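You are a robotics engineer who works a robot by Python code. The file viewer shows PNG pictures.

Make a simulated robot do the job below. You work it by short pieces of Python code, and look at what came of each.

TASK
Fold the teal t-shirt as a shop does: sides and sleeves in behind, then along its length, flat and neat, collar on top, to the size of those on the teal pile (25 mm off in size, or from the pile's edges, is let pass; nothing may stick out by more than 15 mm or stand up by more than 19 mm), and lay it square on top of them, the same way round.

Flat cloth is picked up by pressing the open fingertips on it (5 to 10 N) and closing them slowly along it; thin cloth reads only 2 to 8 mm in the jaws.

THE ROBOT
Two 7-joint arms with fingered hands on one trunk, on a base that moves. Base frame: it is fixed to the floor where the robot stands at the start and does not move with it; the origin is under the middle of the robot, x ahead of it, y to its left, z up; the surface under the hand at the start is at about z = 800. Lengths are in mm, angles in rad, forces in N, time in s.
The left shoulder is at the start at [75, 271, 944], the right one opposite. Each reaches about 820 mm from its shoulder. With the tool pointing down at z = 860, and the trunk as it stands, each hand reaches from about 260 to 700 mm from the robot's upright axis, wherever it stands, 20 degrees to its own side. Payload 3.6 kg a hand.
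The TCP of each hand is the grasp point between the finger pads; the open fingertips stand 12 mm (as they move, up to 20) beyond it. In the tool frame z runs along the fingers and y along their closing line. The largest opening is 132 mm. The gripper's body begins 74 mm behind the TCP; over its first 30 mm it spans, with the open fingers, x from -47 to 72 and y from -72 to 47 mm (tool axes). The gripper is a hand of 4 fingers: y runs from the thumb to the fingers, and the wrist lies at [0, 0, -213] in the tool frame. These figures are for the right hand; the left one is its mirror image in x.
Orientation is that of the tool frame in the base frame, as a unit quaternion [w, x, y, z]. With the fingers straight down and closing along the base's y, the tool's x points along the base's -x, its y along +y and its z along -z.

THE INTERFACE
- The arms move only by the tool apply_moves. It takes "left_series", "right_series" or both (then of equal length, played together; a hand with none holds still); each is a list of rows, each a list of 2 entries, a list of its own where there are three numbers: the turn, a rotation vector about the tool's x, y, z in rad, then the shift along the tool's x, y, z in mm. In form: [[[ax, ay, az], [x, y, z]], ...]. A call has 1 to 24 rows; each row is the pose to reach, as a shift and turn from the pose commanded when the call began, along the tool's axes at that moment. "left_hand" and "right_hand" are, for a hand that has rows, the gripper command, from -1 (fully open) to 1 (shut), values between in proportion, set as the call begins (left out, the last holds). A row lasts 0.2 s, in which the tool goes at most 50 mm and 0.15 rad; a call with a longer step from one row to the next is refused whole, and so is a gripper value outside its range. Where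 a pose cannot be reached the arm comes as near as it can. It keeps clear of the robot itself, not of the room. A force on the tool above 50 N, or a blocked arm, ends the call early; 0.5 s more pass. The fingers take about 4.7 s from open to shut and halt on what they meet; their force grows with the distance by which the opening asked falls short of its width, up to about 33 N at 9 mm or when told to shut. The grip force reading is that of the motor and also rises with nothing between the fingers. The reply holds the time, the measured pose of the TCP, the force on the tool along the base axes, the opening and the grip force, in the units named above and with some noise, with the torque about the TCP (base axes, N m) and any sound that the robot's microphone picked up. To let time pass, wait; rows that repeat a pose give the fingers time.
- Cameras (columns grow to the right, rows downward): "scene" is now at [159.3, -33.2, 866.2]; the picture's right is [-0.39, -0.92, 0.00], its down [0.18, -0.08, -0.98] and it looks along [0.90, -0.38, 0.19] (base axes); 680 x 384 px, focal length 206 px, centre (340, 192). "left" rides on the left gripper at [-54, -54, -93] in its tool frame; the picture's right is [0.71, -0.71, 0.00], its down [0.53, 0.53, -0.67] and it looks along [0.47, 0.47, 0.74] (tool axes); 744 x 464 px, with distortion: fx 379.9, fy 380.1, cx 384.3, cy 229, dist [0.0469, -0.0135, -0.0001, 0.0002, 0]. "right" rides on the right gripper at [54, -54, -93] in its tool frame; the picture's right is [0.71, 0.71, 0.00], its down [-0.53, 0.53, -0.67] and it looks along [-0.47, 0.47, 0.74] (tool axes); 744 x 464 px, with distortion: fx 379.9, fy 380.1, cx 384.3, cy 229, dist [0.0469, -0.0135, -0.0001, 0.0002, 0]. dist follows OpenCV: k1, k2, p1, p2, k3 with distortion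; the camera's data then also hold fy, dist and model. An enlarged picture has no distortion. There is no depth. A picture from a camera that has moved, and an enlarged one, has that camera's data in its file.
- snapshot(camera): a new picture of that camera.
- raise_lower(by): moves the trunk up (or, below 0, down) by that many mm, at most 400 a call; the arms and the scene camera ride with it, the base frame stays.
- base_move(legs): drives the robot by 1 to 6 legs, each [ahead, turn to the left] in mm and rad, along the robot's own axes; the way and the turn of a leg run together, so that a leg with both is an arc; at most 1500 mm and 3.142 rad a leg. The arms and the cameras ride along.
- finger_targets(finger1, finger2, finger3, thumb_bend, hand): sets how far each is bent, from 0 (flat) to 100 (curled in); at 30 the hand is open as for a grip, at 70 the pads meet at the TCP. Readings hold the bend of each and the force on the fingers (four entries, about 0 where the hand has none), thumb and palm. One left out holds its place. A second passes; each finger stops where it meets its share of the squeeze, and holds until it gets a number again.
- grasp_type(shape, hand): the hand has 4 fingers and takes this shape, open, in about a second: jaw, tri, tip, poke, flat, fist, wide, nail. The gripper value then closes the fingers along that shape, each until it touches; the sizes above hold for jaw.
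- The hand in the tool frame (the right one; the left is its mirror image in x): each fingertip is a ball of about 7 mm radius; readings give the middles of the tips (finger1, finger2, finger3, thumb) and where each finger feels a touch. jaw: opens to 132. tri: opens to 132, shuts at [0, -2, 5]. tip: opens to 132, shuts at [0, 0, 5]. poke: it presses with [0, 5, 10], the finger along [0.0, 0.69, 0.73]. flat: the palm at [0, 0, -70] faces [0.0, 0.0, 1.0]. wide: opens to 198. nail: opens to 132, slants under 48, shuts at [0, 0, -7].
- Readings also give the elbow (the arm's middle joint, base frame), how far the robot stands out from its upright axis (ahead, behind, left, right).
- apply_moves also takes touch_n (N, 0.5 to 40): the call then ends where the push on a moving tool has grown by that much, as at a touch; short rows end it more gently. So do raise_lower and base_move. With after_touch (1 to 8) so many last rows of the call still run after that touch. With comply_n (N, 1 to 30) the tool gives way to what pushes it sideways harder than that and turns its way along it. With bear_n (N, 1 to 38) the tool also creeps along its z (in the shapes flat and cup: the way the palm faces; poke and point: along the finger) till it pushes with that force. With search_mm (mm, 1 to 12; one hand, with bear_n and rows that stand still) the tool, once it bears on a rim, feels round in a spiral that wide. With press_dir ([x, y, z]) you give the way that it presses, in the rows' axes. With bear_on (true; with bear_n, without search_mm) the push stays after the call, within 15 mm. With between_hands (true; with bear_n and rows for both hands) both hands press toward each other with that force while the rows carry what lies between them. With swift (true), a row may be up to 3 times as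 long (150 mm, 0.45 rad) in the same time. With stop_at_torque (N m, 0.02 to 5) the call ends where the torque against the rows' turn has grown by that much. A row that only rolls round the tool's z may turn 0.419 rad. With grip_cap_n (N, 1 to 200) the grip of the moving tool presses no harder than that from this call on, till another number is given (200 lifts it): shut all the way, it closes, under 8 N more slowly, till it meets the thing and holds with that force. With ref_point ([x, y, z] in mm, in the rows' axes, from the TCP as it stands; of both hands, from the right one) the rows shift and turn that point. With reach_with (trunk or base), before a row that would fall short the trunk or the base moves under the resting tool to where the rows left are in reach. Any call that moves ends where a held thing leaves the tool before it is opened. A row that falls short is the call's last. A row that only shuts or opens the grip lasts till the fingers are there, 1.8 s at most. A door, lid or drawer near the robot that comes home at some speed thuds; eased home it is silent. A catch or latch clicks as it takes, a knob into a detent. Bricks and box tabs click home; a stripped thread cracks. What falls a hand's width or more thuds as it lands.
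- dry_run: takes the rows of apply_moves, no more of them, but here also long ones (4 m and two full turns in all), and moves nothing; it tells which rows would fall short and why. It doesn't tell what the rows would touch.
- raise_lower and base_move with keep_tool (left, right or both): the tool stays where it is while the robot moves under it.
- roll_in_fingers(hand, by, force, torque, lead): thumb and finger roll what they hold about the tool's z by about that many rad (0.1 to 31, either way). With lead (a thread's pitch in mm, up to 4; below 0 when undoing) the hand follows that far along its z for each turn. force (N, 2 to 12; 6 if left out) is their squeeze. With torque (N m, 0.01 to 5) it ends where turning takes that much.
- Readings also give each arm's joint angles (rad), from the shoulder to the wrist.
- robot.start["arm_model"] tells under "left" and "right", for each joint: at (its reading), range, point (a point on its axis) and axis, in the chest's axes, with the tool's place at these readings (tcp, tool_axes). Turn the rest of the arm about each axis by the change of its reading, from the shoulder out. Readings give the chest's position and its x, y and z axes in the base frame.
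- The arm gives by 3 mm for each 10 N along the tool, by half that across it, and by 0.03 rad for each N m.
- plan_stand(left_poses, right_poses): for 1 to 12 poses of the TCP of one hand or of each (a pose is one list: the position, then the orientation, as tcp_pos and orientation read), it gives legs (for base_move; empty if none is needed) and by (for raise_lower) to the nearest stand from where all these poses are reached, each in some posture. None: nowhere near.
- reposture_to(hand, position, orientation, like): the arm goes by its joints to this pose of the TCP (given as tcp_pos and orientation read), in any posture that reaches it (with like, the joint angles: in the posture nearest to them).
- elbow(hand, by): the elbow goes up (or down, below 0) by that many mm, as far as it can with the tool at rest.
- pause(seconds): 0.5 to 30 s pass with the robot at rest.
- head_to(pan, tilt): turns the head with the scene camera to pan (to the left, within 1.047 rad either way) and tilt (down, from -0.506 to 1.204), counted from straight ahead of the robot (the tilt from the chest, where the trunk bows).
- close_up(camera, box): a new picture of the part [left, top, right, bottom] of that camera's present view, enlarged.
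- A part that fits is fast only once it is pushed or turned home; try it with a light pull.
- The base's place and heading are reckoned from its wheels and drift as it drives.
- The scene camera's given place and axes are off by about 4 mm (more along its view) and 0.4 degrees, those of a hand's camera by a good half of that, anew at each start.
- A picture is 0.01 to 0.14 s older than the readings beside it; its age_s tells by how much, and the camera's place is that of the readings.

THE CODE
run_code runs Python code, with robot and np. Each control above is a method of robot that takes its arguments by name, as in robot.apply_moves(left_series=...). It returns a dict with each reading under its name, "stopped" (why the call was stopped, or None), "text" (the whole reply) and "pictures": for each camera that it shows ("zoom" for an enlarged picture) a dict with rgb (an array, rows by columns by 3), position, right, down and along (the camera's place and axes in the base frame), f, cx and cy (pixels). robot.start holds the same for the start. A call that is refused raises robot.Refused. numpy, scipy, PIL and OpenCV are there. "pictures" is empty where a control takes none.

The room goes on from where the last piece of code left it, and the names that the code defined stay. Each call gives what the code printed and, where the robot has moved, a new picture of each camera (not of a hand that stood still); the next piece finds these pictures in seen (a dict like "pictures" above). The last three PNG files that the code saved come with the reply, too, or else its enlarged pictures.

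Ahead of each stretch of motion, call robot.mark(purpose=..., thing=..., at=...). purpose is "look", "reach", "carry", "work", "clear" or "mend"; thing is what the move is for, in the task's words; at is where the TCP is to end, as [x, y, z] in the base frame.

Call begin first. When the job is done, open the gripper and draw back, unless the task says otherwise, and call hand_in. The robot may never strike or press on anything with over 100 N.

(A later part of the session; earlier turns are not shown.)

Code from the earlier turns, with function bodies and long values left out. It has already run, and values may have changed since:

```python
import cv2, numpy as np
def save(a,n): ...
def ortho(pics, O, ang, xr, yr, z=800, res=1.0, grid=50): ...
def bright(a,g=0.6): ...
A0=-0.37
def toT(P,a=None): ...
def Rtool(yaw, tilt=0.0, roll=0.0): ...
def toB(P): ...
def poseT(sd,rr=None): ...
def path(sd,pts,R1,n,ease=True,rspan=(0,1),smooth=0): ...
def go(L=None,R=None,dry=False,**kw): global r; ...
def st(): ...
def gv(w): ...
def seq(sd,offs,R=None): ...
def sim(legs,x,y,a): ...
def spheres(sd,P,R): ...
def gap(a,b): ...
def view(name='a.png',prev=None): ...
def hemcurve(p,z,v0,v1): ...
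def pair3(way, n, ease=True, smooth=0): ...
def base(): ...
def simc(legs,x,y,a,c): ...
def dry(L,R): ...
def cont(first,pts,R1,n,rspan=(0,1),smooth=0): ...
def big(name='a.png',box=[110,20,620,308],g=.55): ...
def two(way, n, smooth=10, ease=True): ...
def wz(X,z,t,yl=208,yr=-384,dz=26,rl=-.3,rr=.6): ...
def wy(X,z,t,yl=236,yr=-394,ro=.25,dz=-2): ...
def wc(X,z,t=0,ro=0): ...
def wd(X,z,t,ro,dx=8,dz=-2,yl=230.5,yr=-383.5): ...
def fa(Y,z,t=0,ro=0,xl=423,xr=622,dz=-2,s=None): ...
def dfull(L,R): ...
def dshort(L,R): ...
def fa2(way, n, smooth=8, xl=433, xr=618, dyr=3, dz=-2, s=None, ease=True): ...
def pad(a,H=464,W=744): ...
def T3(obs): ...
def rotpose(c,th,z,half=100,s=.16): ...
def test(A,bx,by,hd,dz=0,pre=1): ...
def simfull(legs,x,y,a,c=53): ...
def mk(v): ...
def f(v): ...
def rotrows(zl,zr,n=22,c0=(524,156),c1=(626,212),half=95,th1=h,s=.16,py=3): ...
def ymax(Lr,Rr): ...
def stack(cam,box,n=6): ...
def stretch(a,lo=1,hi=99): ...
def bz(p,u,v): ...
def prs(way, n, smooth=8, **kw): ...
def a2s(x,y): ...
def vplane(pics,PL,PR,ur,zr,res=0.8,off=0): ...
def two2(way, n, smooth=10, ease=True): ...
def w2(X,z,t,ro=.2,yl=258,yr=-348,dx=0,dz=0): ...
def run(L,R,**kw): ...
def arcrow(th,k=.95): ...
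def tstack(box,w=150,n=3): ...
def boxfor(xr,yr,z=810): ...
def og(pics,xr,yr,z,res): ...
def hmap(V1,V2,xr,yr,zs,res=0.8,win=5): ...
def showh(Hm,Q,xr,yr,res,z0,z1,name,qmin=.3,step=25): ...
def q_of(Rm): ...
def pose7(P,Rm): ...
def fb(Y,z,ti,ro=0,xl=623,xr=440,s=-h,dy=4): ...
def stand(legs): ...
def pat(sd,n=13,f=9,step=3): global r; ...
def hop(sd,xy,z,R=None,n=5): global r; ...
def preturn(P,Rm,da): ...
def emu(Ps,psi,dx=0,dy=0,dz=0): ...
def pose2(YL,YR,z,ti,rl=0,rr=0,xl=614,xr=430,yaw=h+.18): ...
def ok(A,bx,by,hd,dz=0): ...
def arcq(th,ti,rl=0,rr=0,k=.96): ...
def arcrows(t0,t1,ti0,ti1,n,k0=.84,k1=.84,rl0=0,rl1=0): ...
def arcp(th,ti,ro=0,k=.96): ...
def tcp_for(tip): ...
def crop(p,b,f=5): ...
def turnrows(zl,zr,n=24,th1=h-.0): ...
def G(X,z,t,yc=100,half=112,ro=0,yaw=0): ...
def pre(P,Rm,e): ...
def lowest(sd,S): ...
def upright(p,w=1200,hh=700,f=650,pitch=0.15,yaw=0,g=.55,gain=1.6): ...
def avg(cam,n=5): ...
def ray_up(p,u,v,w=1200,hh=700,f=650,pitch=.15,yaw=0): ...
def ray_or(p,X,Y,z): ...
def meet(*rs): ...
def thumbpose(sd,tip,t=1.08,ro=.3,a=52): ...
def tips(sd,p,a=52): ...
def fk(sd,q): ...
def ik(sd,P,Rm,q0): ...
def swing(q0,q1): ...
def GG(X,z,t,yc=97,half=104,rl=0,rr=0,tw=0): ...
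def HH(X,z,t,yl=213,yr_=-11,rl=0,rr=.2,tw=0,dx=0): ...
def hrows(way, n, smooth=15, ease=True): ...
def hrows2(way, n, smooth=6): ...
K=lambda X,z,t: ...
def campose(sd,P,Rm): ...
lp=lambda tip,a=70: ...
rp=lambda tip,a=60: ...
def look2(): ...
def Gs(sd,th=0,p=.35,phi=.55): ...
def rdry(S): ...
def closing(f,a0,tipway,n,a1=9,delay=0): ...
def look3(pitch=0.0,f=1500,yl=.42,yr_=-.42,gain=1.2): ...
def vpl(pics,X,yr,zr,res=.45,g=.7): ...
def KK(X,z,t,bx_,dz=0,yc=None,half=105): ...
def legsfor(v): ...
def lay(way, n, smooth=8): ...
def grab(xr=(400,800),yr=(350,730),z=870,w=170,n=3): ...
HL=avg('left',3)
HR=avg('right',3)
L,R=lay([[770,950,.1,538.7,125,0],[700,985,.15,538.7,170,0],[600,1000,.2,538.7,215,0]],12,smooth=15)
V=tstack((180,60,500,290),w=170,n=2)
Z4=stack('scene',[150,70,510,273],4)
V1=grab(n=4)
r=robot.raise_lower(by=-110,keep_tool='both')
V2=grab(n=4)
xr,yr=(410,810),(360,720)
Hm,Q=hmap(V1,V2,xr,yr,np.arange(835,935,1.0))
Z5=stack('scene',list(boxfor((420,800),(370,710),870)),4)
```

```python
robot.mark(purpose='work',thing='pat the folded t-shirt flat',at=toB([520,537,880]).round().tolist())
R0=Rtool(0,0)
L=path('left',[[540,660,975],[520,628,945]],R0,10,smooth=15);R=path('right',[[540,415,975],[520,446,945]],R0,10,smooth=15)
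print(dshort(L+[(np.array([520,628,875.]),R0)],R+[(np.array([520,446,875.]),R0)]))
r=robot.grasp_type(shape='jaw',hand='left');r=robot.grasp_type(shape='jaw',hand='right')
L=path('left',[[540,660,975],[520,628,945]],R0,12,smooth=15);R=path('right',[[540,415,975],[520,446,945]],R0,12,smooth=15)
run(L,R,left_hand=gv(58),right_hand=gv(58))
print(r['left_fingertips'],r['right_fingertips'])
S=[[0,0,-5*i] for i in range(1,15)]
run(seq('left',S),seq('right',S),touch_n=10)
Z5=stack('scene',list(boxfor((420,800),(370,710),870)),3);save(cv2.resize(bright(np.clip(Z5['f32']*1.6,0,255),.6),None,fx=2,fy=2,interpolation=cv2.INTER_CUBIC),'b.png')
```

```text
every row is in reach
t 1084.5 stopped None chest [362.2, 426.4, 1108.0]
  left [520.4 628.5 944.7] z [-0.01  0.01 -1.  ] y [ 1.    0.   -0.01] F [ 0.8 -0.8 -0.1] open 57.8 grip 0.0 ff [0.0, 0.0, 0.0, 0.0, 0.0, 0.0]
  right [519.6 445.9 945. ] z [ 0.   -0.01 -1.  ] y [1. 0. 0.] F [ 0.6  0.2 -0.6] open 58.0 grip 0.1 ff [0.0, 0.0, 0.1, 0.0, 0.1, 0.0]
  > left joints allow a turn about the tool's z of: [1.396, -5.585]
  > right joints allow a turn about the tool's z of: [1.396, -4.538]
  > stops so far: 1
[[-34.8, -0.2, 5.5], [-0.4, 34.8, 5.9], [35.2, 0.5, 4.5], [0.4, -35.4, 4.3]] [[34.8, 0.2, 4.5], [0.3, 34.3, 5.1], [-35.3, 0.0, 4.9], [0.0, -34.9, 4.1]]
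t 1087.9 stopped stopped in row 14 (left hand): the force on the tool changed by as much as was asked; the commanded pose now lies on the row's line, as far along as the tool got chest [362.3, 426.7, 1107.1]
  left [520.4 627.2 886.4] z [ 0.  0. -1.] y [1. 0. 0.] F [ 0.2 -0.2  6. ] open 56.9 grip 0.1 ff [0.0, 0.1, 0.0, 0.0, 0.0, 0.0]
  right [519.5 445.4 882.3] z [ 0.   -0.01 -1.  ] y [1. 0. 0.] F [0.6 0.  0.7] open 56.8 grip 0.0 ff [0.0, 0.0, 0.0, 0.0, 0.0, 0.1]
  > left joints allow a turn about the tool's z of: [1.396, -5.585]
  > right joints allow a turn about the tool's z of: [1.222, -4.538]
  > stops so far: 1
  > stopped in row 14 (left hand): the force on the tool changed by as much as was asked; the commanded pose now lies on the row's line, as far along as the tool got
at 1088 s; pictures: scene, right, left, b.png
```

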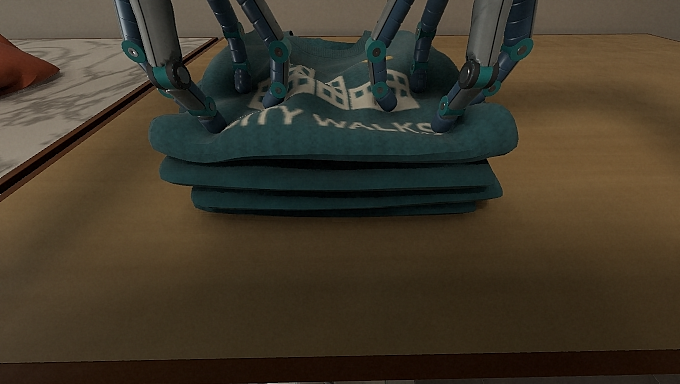

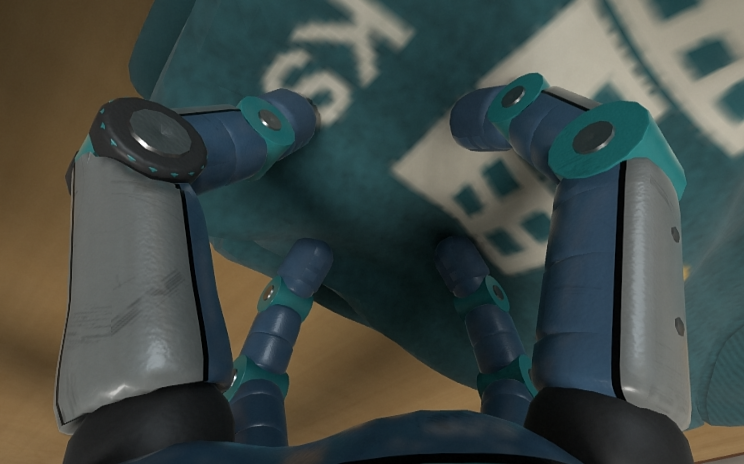

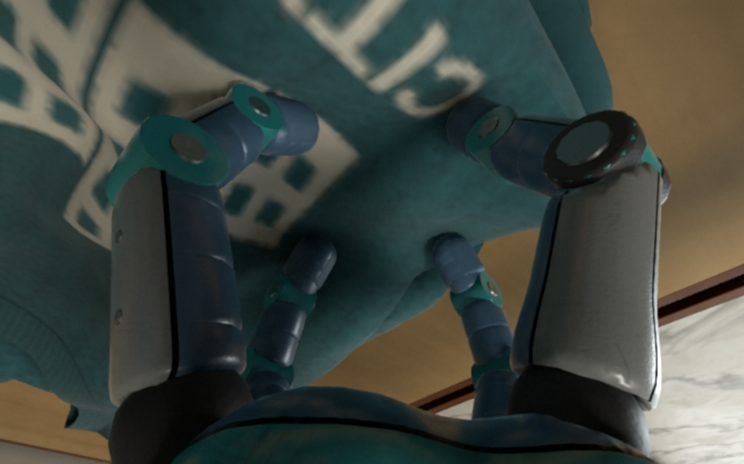

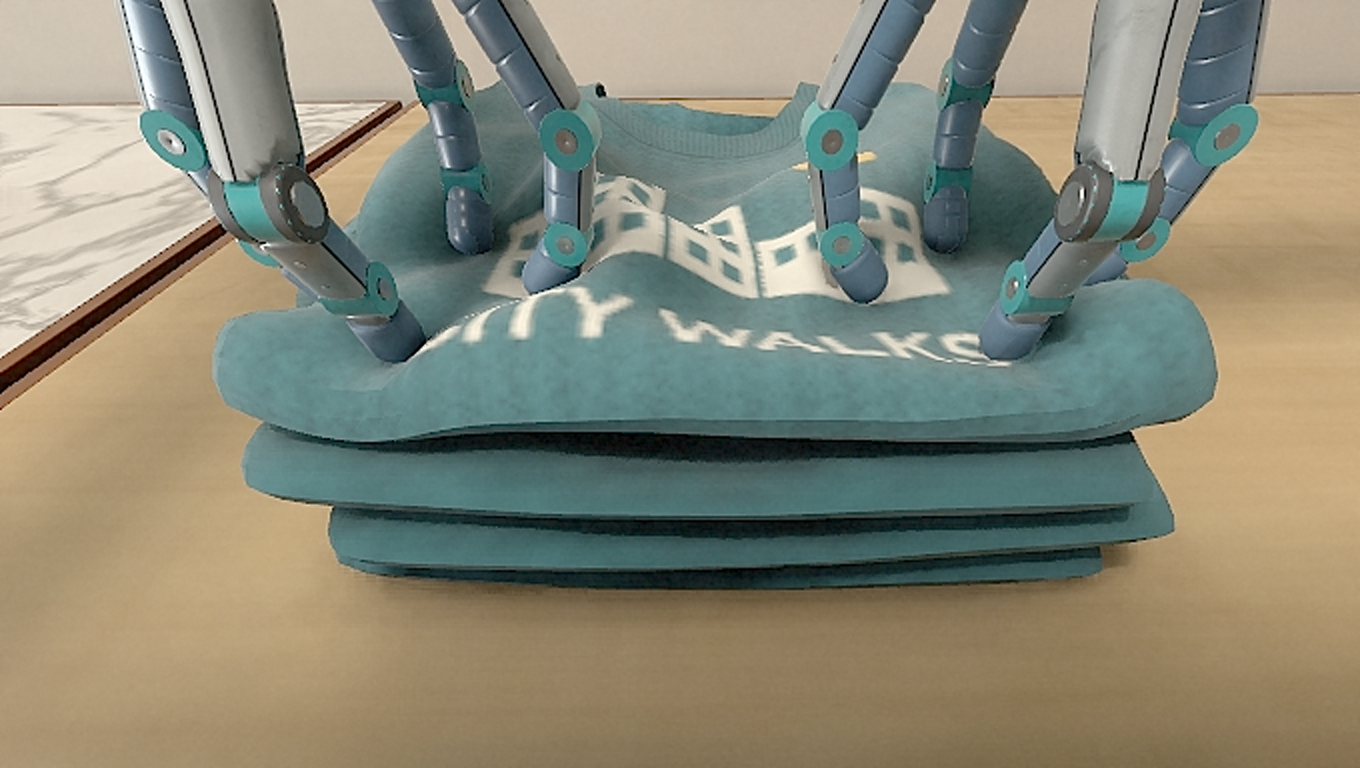

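```python
S=[[0,0,0]]*8
go(seq('left',S),seq('right',S),bear_n=12)
L=path('left',[[520,628,915],[560,632,945]],R0,7,smooth=8);R=path('right',[[520,446,915],[560,442,945]],R0,7,smooth=8)
run(L,R)
BX=list(boxfor((420,800),(370,710),870))
def front(n='b.png'):
    global Z5
    Z5=stack('scene',BX,3);save(cv2.resize(bright(np.clip(Z5['f32']*1.6,0,255),.6),None,fx=2,fy=2,interpolation=cv2.INTER_CUBIC),n)
front()
```

```text
t 1089.9 stopped None chest [361.4, 426.9, 1107.1]
  left [520.2 627.5 884.4] z [ 0.01  0.   -1.  ] y [1.   0.   0.01] F [-0.1 -0.7 12.4] open 58.4 grip 0.2 ff [0.0, 0.1, 0.0, 0.1, 0.0, 0.1]
  right [519.5 445.6 877.1] z [-0. -0. -1.] y [ 1.  0. -0.] F [ 1.7 -1.6 11.8] open 57.8 grip 0.1 ff [0.0, 0.1, 0.0, 0.1, 0.0, 0.0]
  > left joints allow a turn about the tool's z of: [1.396, -5.585]
  > right joints allow a turn about the tool's z of: [1.222, -4.538]
  > stops so far: 1
t 1091.9 stopped None chest [362.5, 426.3, 1106.7]
  left [560.7 633.  940.6] z [-0.01  0.   -1.  ] y [ 1.    0.   -0.01] F [ 0.5 -0.8 -0.2] open 57.8 grip 0.1 ff [0.0, 0.0, 0.0, 0.0, 0.0, 0.0]
  right [559.8 442.2 939.1] z [-0.  0. -1.] y [ 1.  0. -0.] F [ 0.2  0.4 -0.4] open 58.9 grip 0.0 ff [0.1, 0.0, 0.0, 0.1, 0.0, 0.0]
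  > left joints allow a turn about the tool's z of: [1.222, -5.411]
  > right joints allow a turn about the tool's z of: [1.396, -4.538]
  > stops so far: 1
at 1092 s; pictures: scene, right, left, b.png
```

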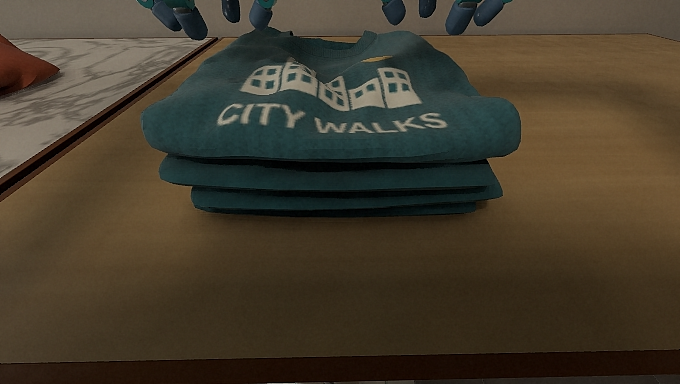

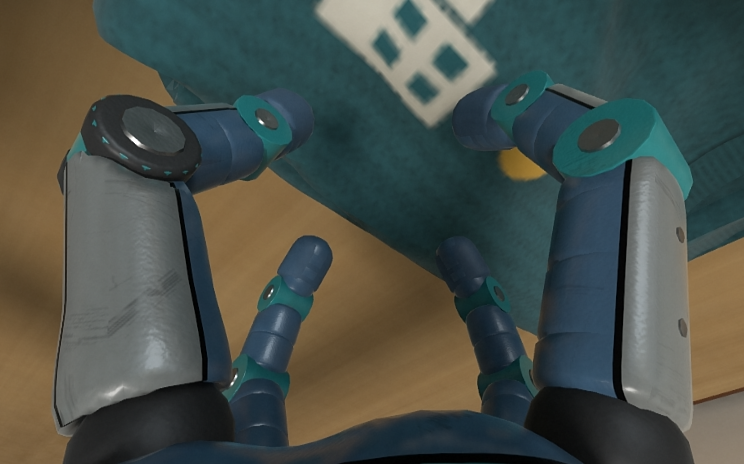

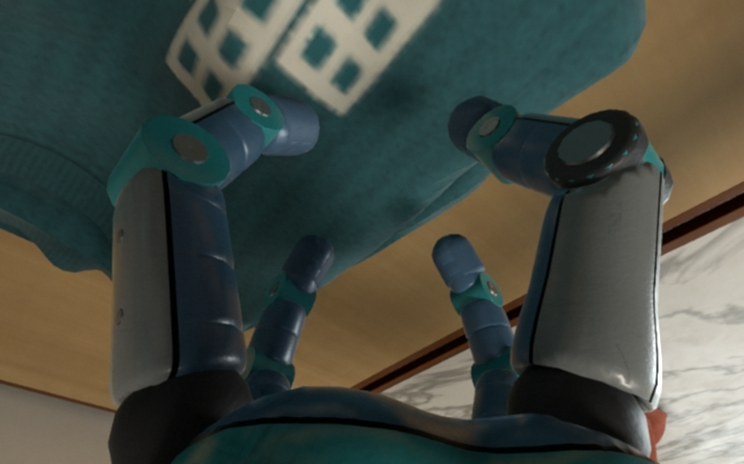

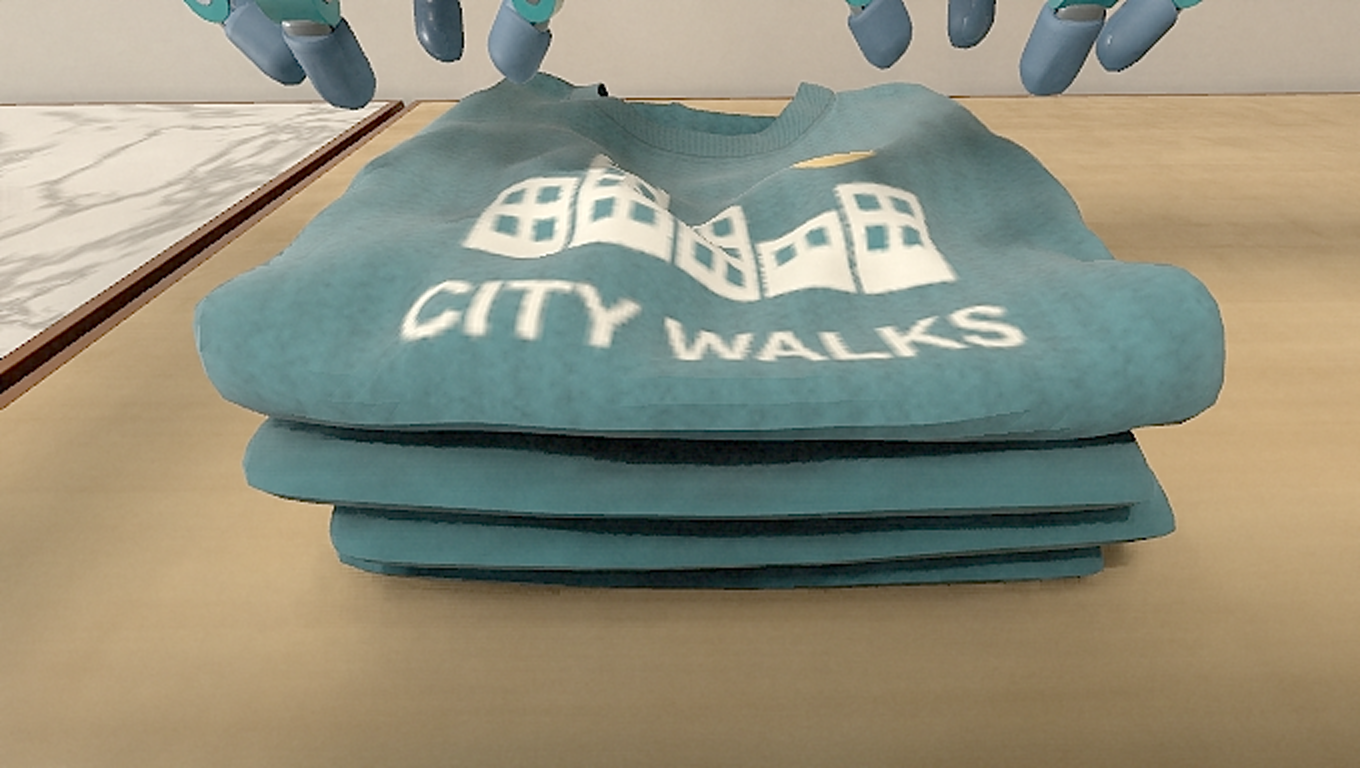

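```python
def pat2(pl,pr,zup=935,zl=890,zr=886,f=12,nb=6,n=9,RL=None,RR=None,**kw):
    global r
    S={}
    for sd,p,z,Rm in(('left',pl,zl,RL),('right',pr,zr,RR)):
        if p is None: S[sd]=None;continue
        P=poseT(sd)[0];pts=([[P[0],P[1],zup]] if P[2]<zup-8 else [])+[[p[0],p[1],zup],[p[0],p[1],z]]
        S[sd]=path(sd,pts,R0 if Rm is None else Rm,n,smooth=10,rspan=(0.1,.7))
    with contextlib.redirect_stdout(io.StringIO()):
        run(S['left'],S['right'],**kw)
        Z=[[0,0,0]]*nb
        go(seq('left',Z) if pl is not None else None,seq('right',Z) if pr is not None else None,bear_n=f)
    print([(poseT(sd)[0].round(1).tolist(),toT(r[sd+'_contact_force']).round(1).tolist()) for sd in('left','right')],r['stopped'])
import contextlib,io
pat2((605,618),(605,452),zup=940,n=6)
pat2((690,622),(690,448))
front()
```

```text
[([604.9, 617.2, 883.7], [1.3, -1.3, 9.6]), ([605.5, 452.3, 876.6], [1.1, 0.8, 11.3])] None
[([690.3, 621.9, 881.0], [2.1, -0.1, 10.7]), ([690.2, 446.7, 876.5], [0.4, -1.0, 11.6])] None
at 1100 s; pictures: scene, right, left, b.png
```

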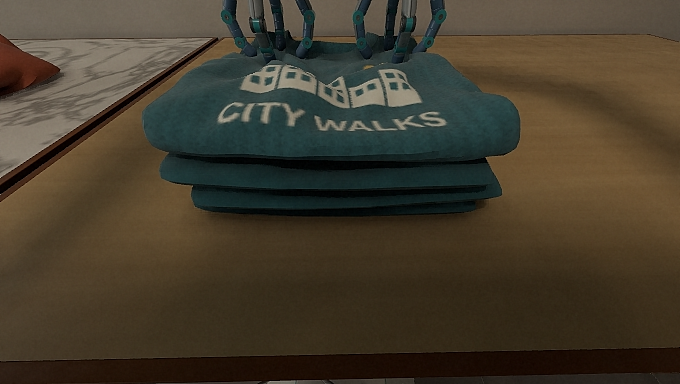

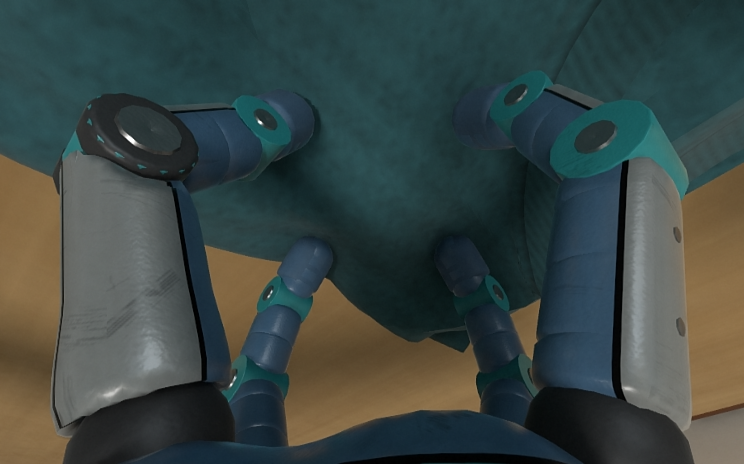

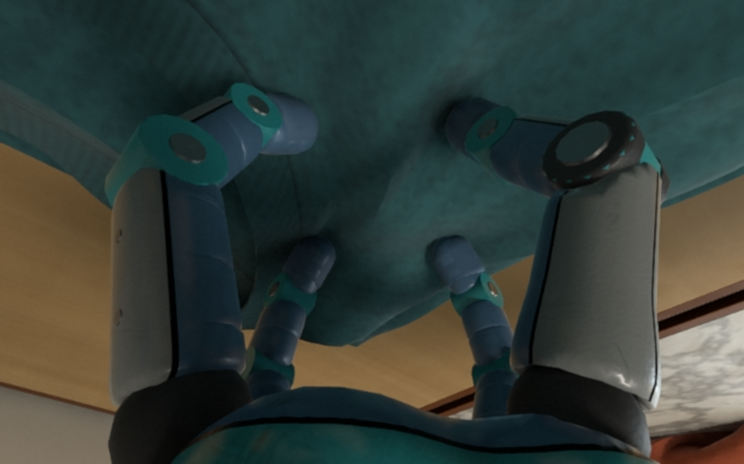

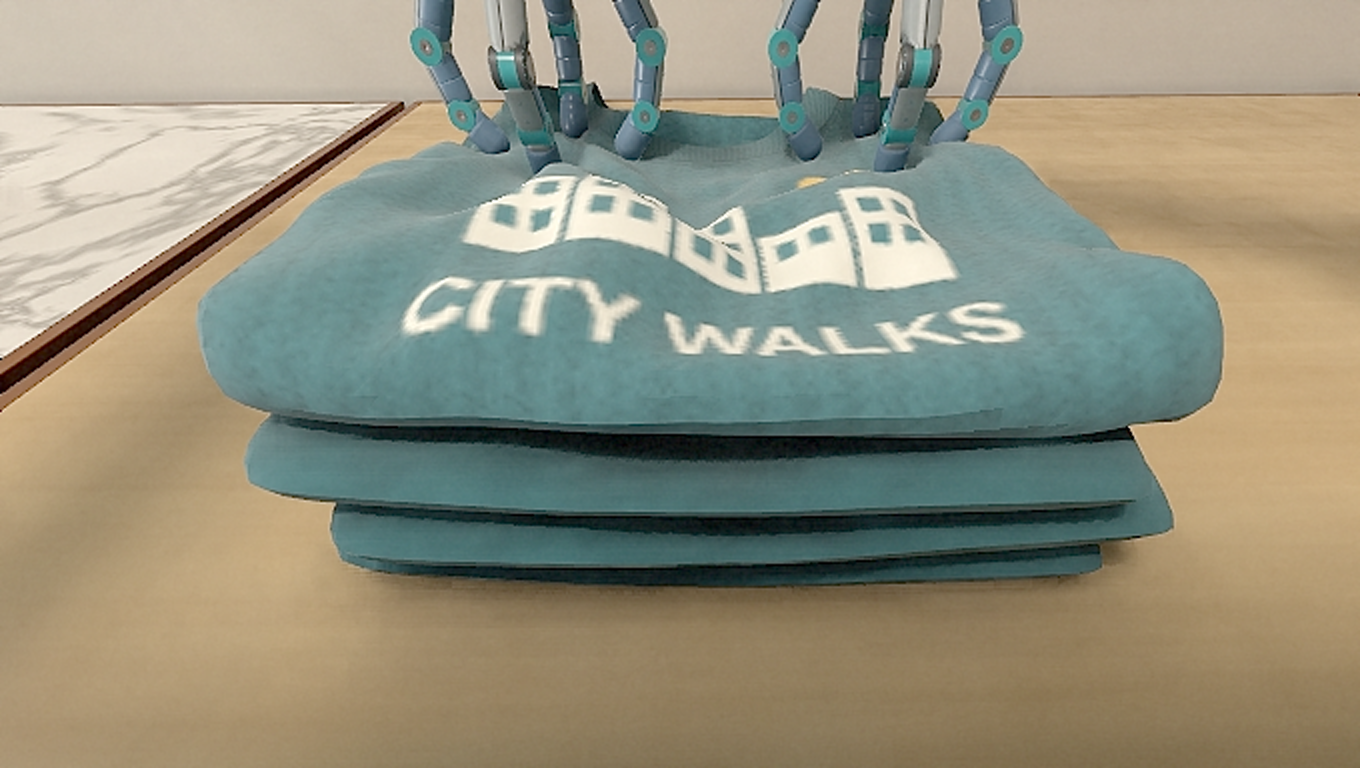

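```python
L=path('left',[[692,622,925],[735,612,960]],R0,8,smooth=10);R=path('right',[[692,447,925],[735,455,960]],R0,8,smooth=10)
run(L,R)
HL=avg('left',4);HR=avg('right',4)
save(np.hstack([ortho([HL],(0,0),A0,(600,850),(490,750),880,0.4,25)[0],ortho([HR],(0,0),A0,(600,850),(330,590),880,0.4,25)[0]]),'c.png')
save(bright(np.hstack([HL['rgb'],HR['rgb']]),.6),'a.png');front()
```

```text
t 1104.7 stopped None chest [363.0, 426.4, 1106.2]
  left [735.3 612.8 953.4] z [-0.01 -0.   -1.  ] y [ 1.   -0.   -0.01] F [ 0.5 -0.8  0. ] open 58.6 grip 0.0 ff [0.0, 0.1, 0.1, 0.1, 0.0, 0.0]
  right [735.2 455.1 953.4] z [-0.01  0.   -1.  ] y [ 1.    0.   -0.01] F [ 0.2 -0.  -0.5] open 58.2 grip 0.0 ff [0.1, 0.0, 0.0, 0.0, 0.1, 0.0]
  > left joints allow a turn about the tool's z of: [0.698, -5.585]
  > right joints allow a turn about the tool's z of: [2.094, -3.84]
  > stops so far: 1
at 1105 s; pictures: scene, right, left, c.png, a.png, b.png
```

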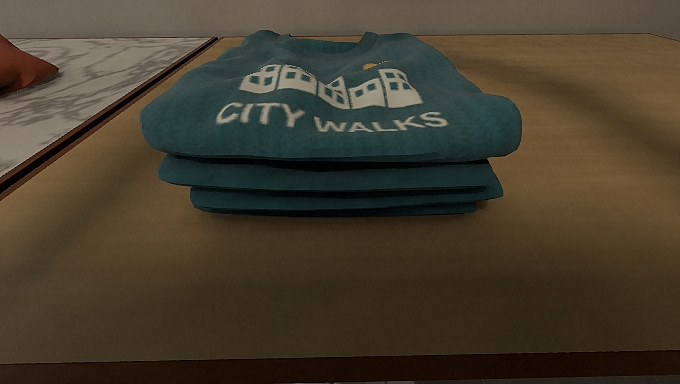

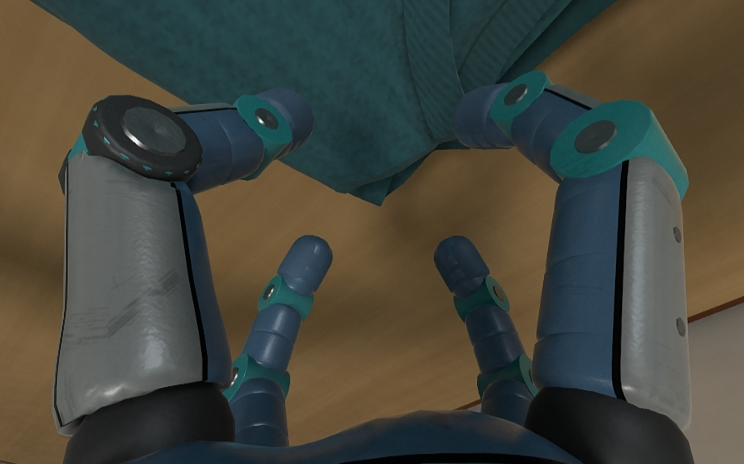

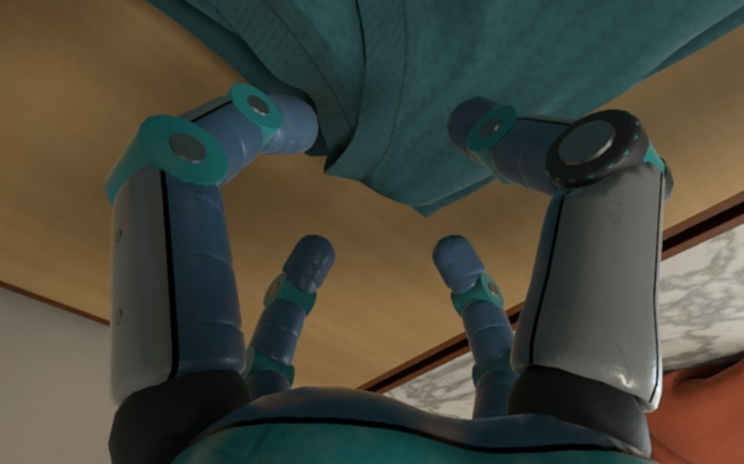

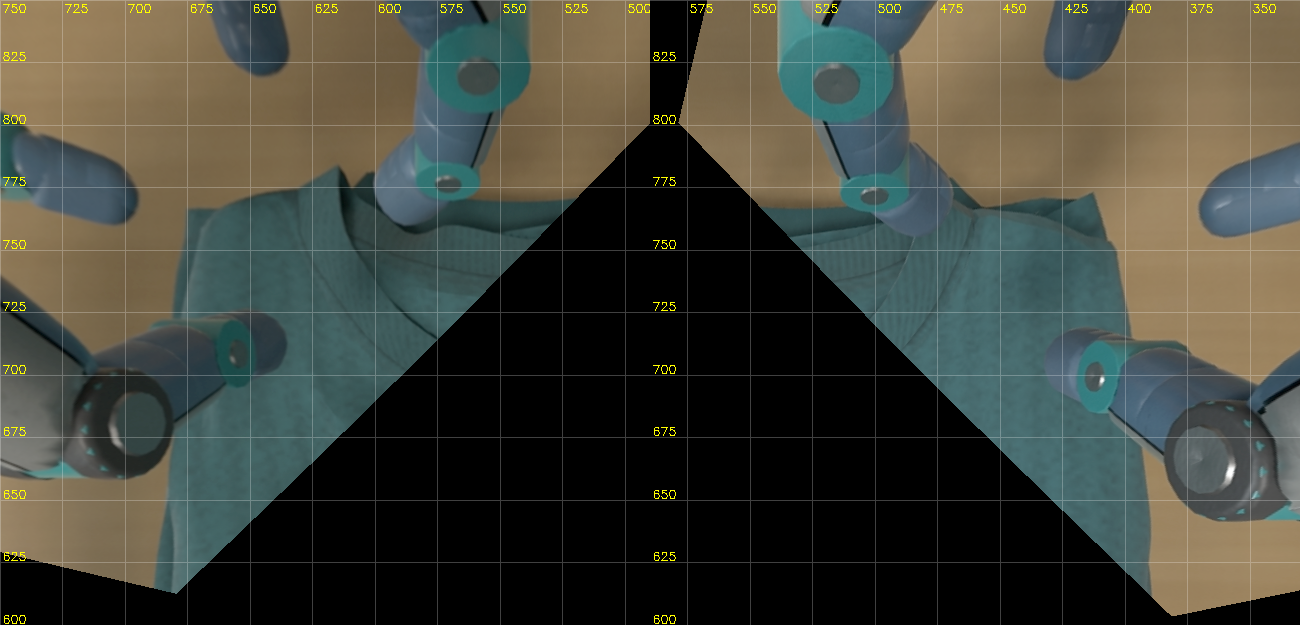

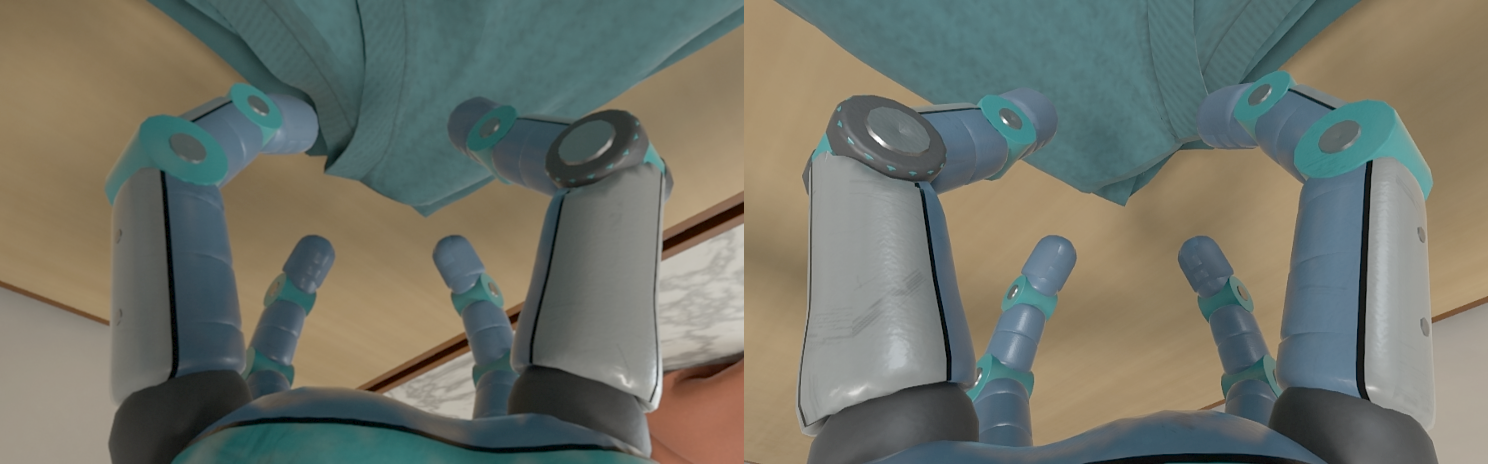

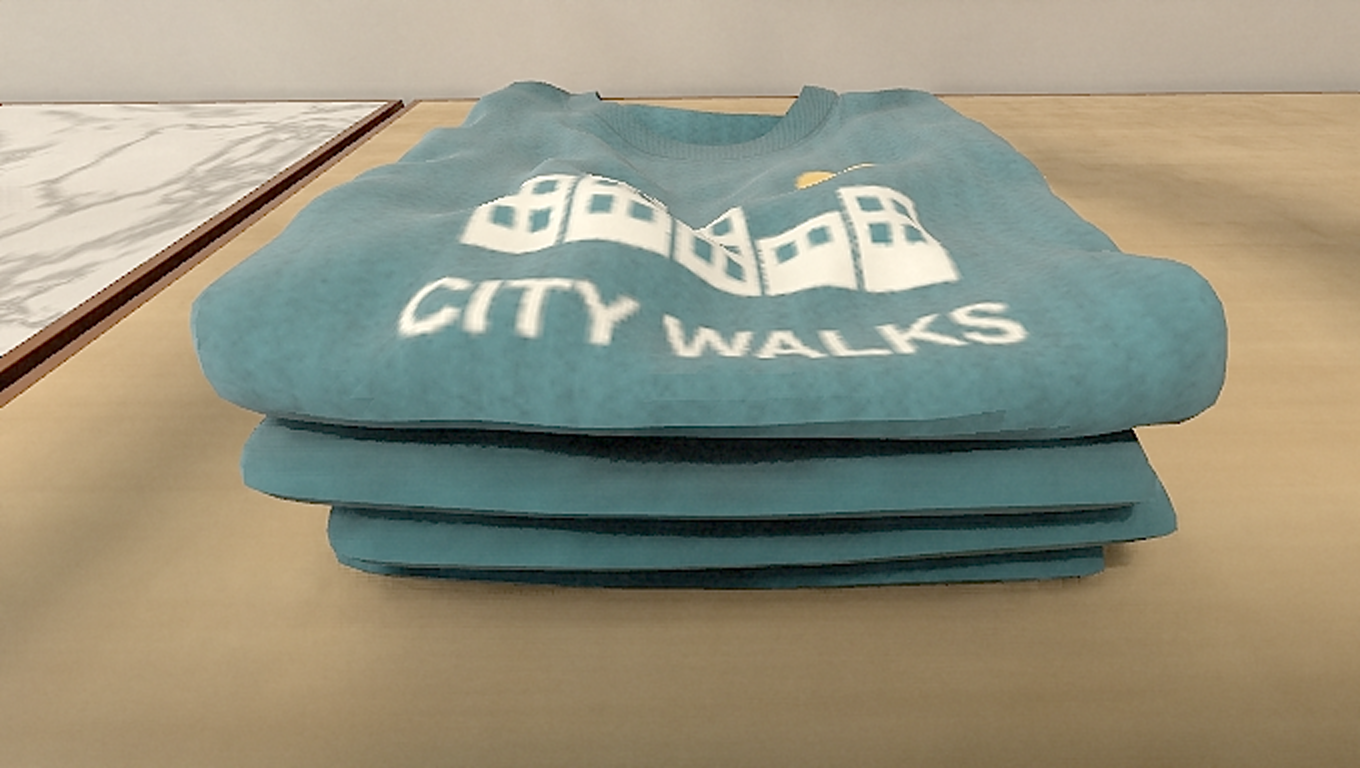

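```python
pat2((732,637),(732,441),zup=935,zl=886,zr=884,n=7,left_hand=gv(38),right_hand=gv(38))
robot.mark(purpose='clear',thing='folded t-shirt on the pile',at=toB([520,539,990]).round().tolist())
Rt=Rtool(0,.15)
L=path('left',[[732,637,935],[640,690,975],[500,765,985]],Rt,16,smooth=20,rspan=(.2,1));R=path('right',[[732,441,935],[640,385,975],[500,310,985]],Rt,16,smooth=20,rspan=(.2,1))
run(L,R)
front()
V2=grab(n=4);HL=avg('left',4);HR=avg('right',4)
r=robot.raise_lower(by=110,keep_tool='both')
V1=grab(n=4)
Hm,Q=hmap(V1,V2,xr,yr,np.arange(835,935,1.0));showh(Hm,Q,xr,yr,.8,858,918,'h.png')
save(ortho(V1,(0,0),A0,(380,830),(340,740),880,0.45,25)[0],'a.png')
```

```text
[([732.0, 636.6, 881.7], [0.4, -0.1, 12.0]), ([731.6, 440.7, 877.5], [0.8, -1.1, 12.3])] None
t 1112.1 stopped None chest [362.6, 426.4, 1107.8]
  left [500.4 766.  978.5] z [ 0.15 -0.01 -0.99] y [ 0.99 -0.    0.15] F [ 0.7 -0.5  0.4] open 36.6 grip 0.0 ff [0.0, 0.0, 0.0, 0.0, 0.0, 0.0]
  right [500.5 310.6 979.1] z [ 0.14  0.01 -0.99] y [ 0.99 -0.01  0.14] F [ 0.6  0.4 -0.6] open 38.4 grip 0.1 ff [0.1, 0.0, 0.0, 0.0, 0.1, 0.0]
  > left joints allow a turn about the tool's z of: [1.222, -4.887]
  > right joints allow a turn about the tool's z of: [1.396, -4.538]
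  > stops so far: 1
at 1114 s; pictures: scene, right, left, b.png, h.png, a.png
```

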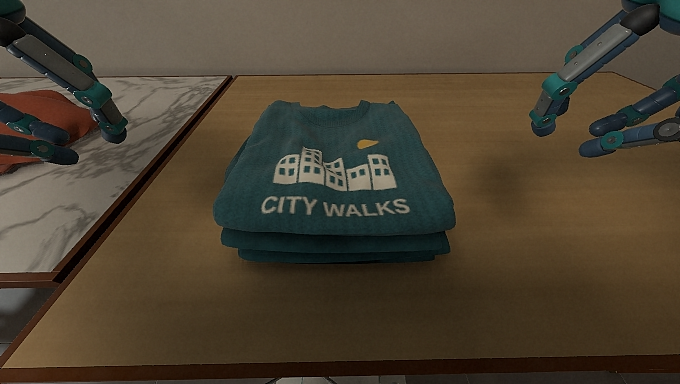

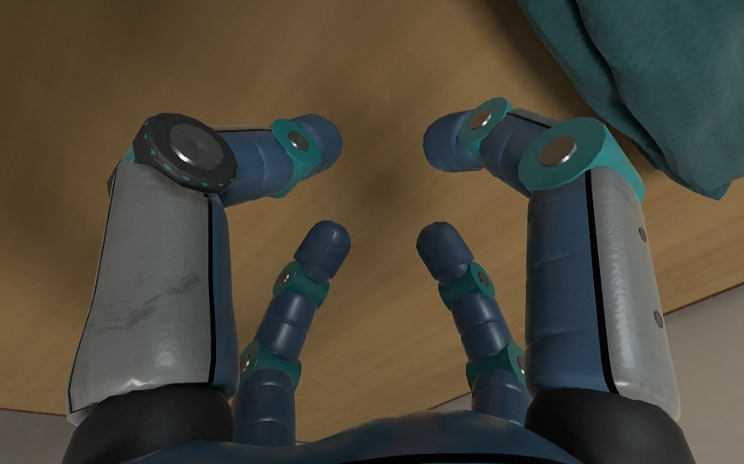

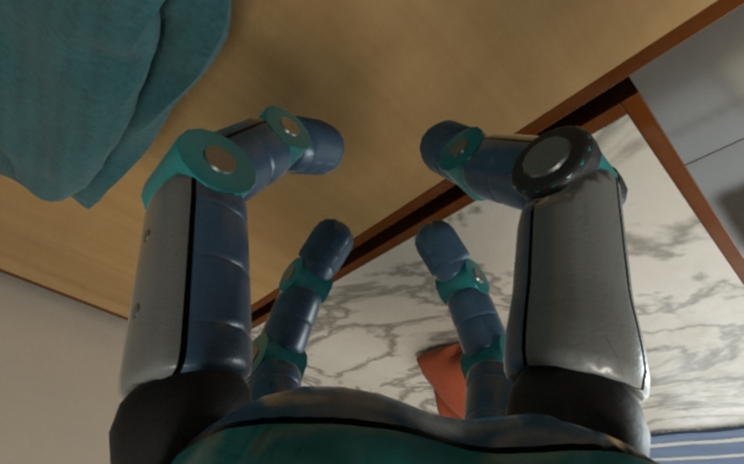

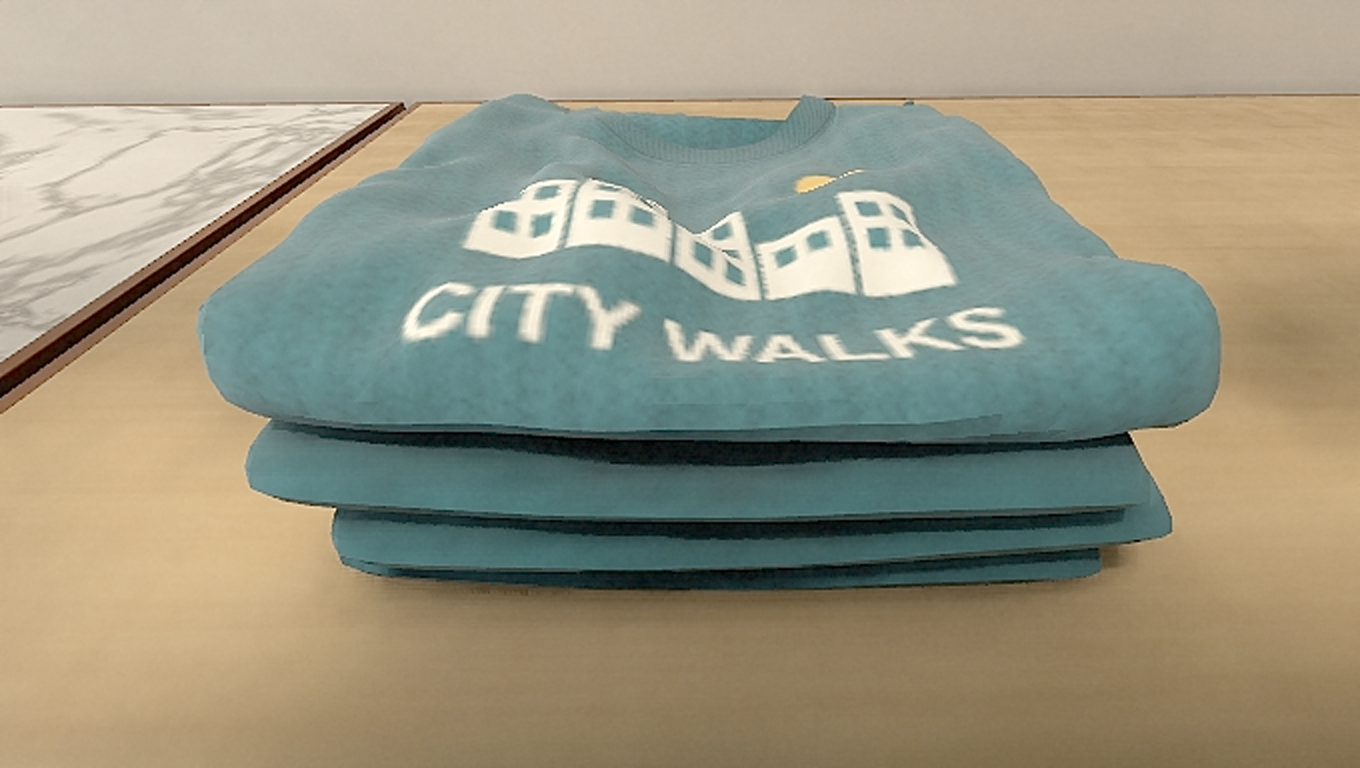

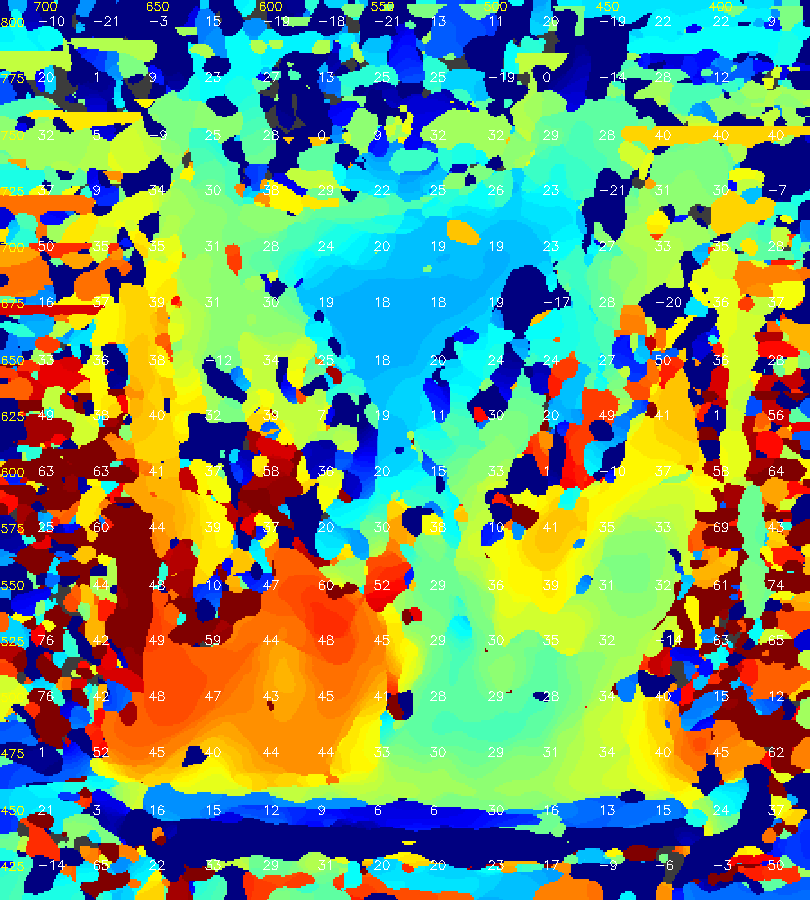

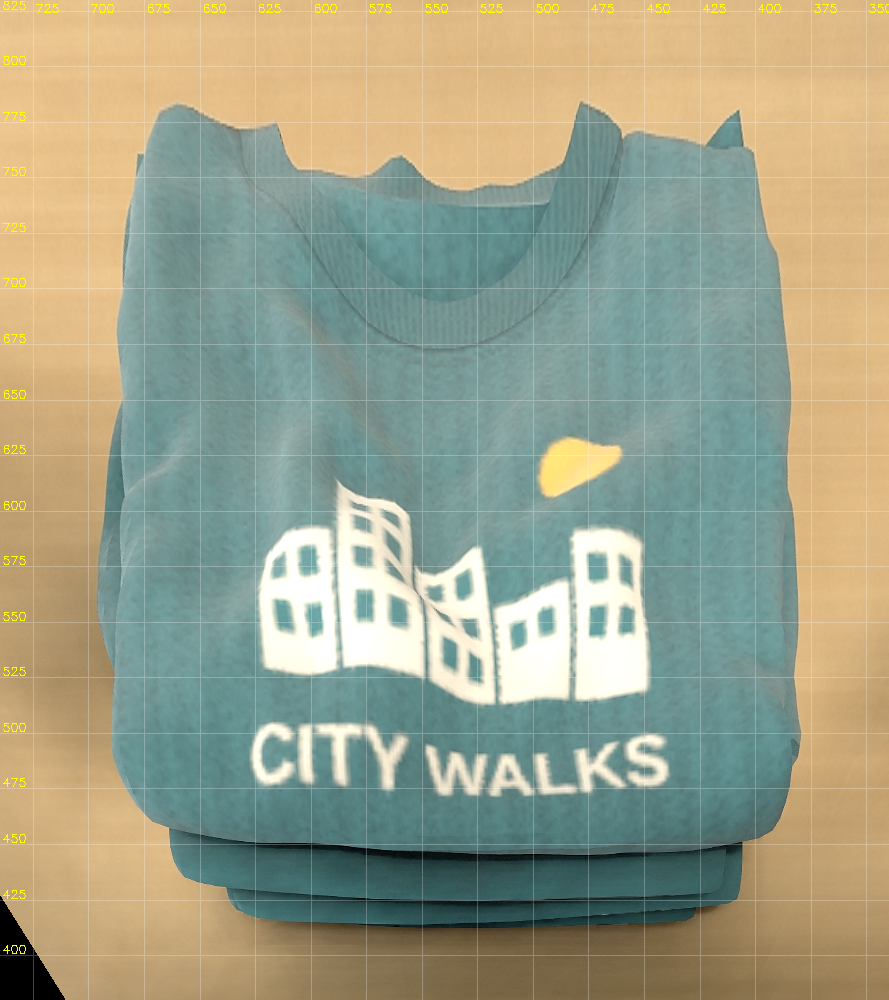

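```python
HL=avg('left',5);HR=avg('right',5)
print(toT(HL['position']),toT(HR['position']))
save(np.hstack([ortho([HL],(0,0),A0,(480,800),(600,760),868,0.35,25)[0],ortho([HR],(0,0),A0,(480,800),(320,480),868,0.35,25)[0]]),'c.png')
ZL=stack('left',[0,0,372,232],4);ZR=stack('right',[372,0,744,232],4)
save(bright(np.hstack([ZL['f32'],ZR['f32']])*1.4,.6).clip(0,255),'a.png')
```

```text
[ 435.20875637  713.03089581 1062.7       ] [ 434.22930837  363.52470033 1063.3       ]
at 1114 s; pictures: c.png, a.png
```

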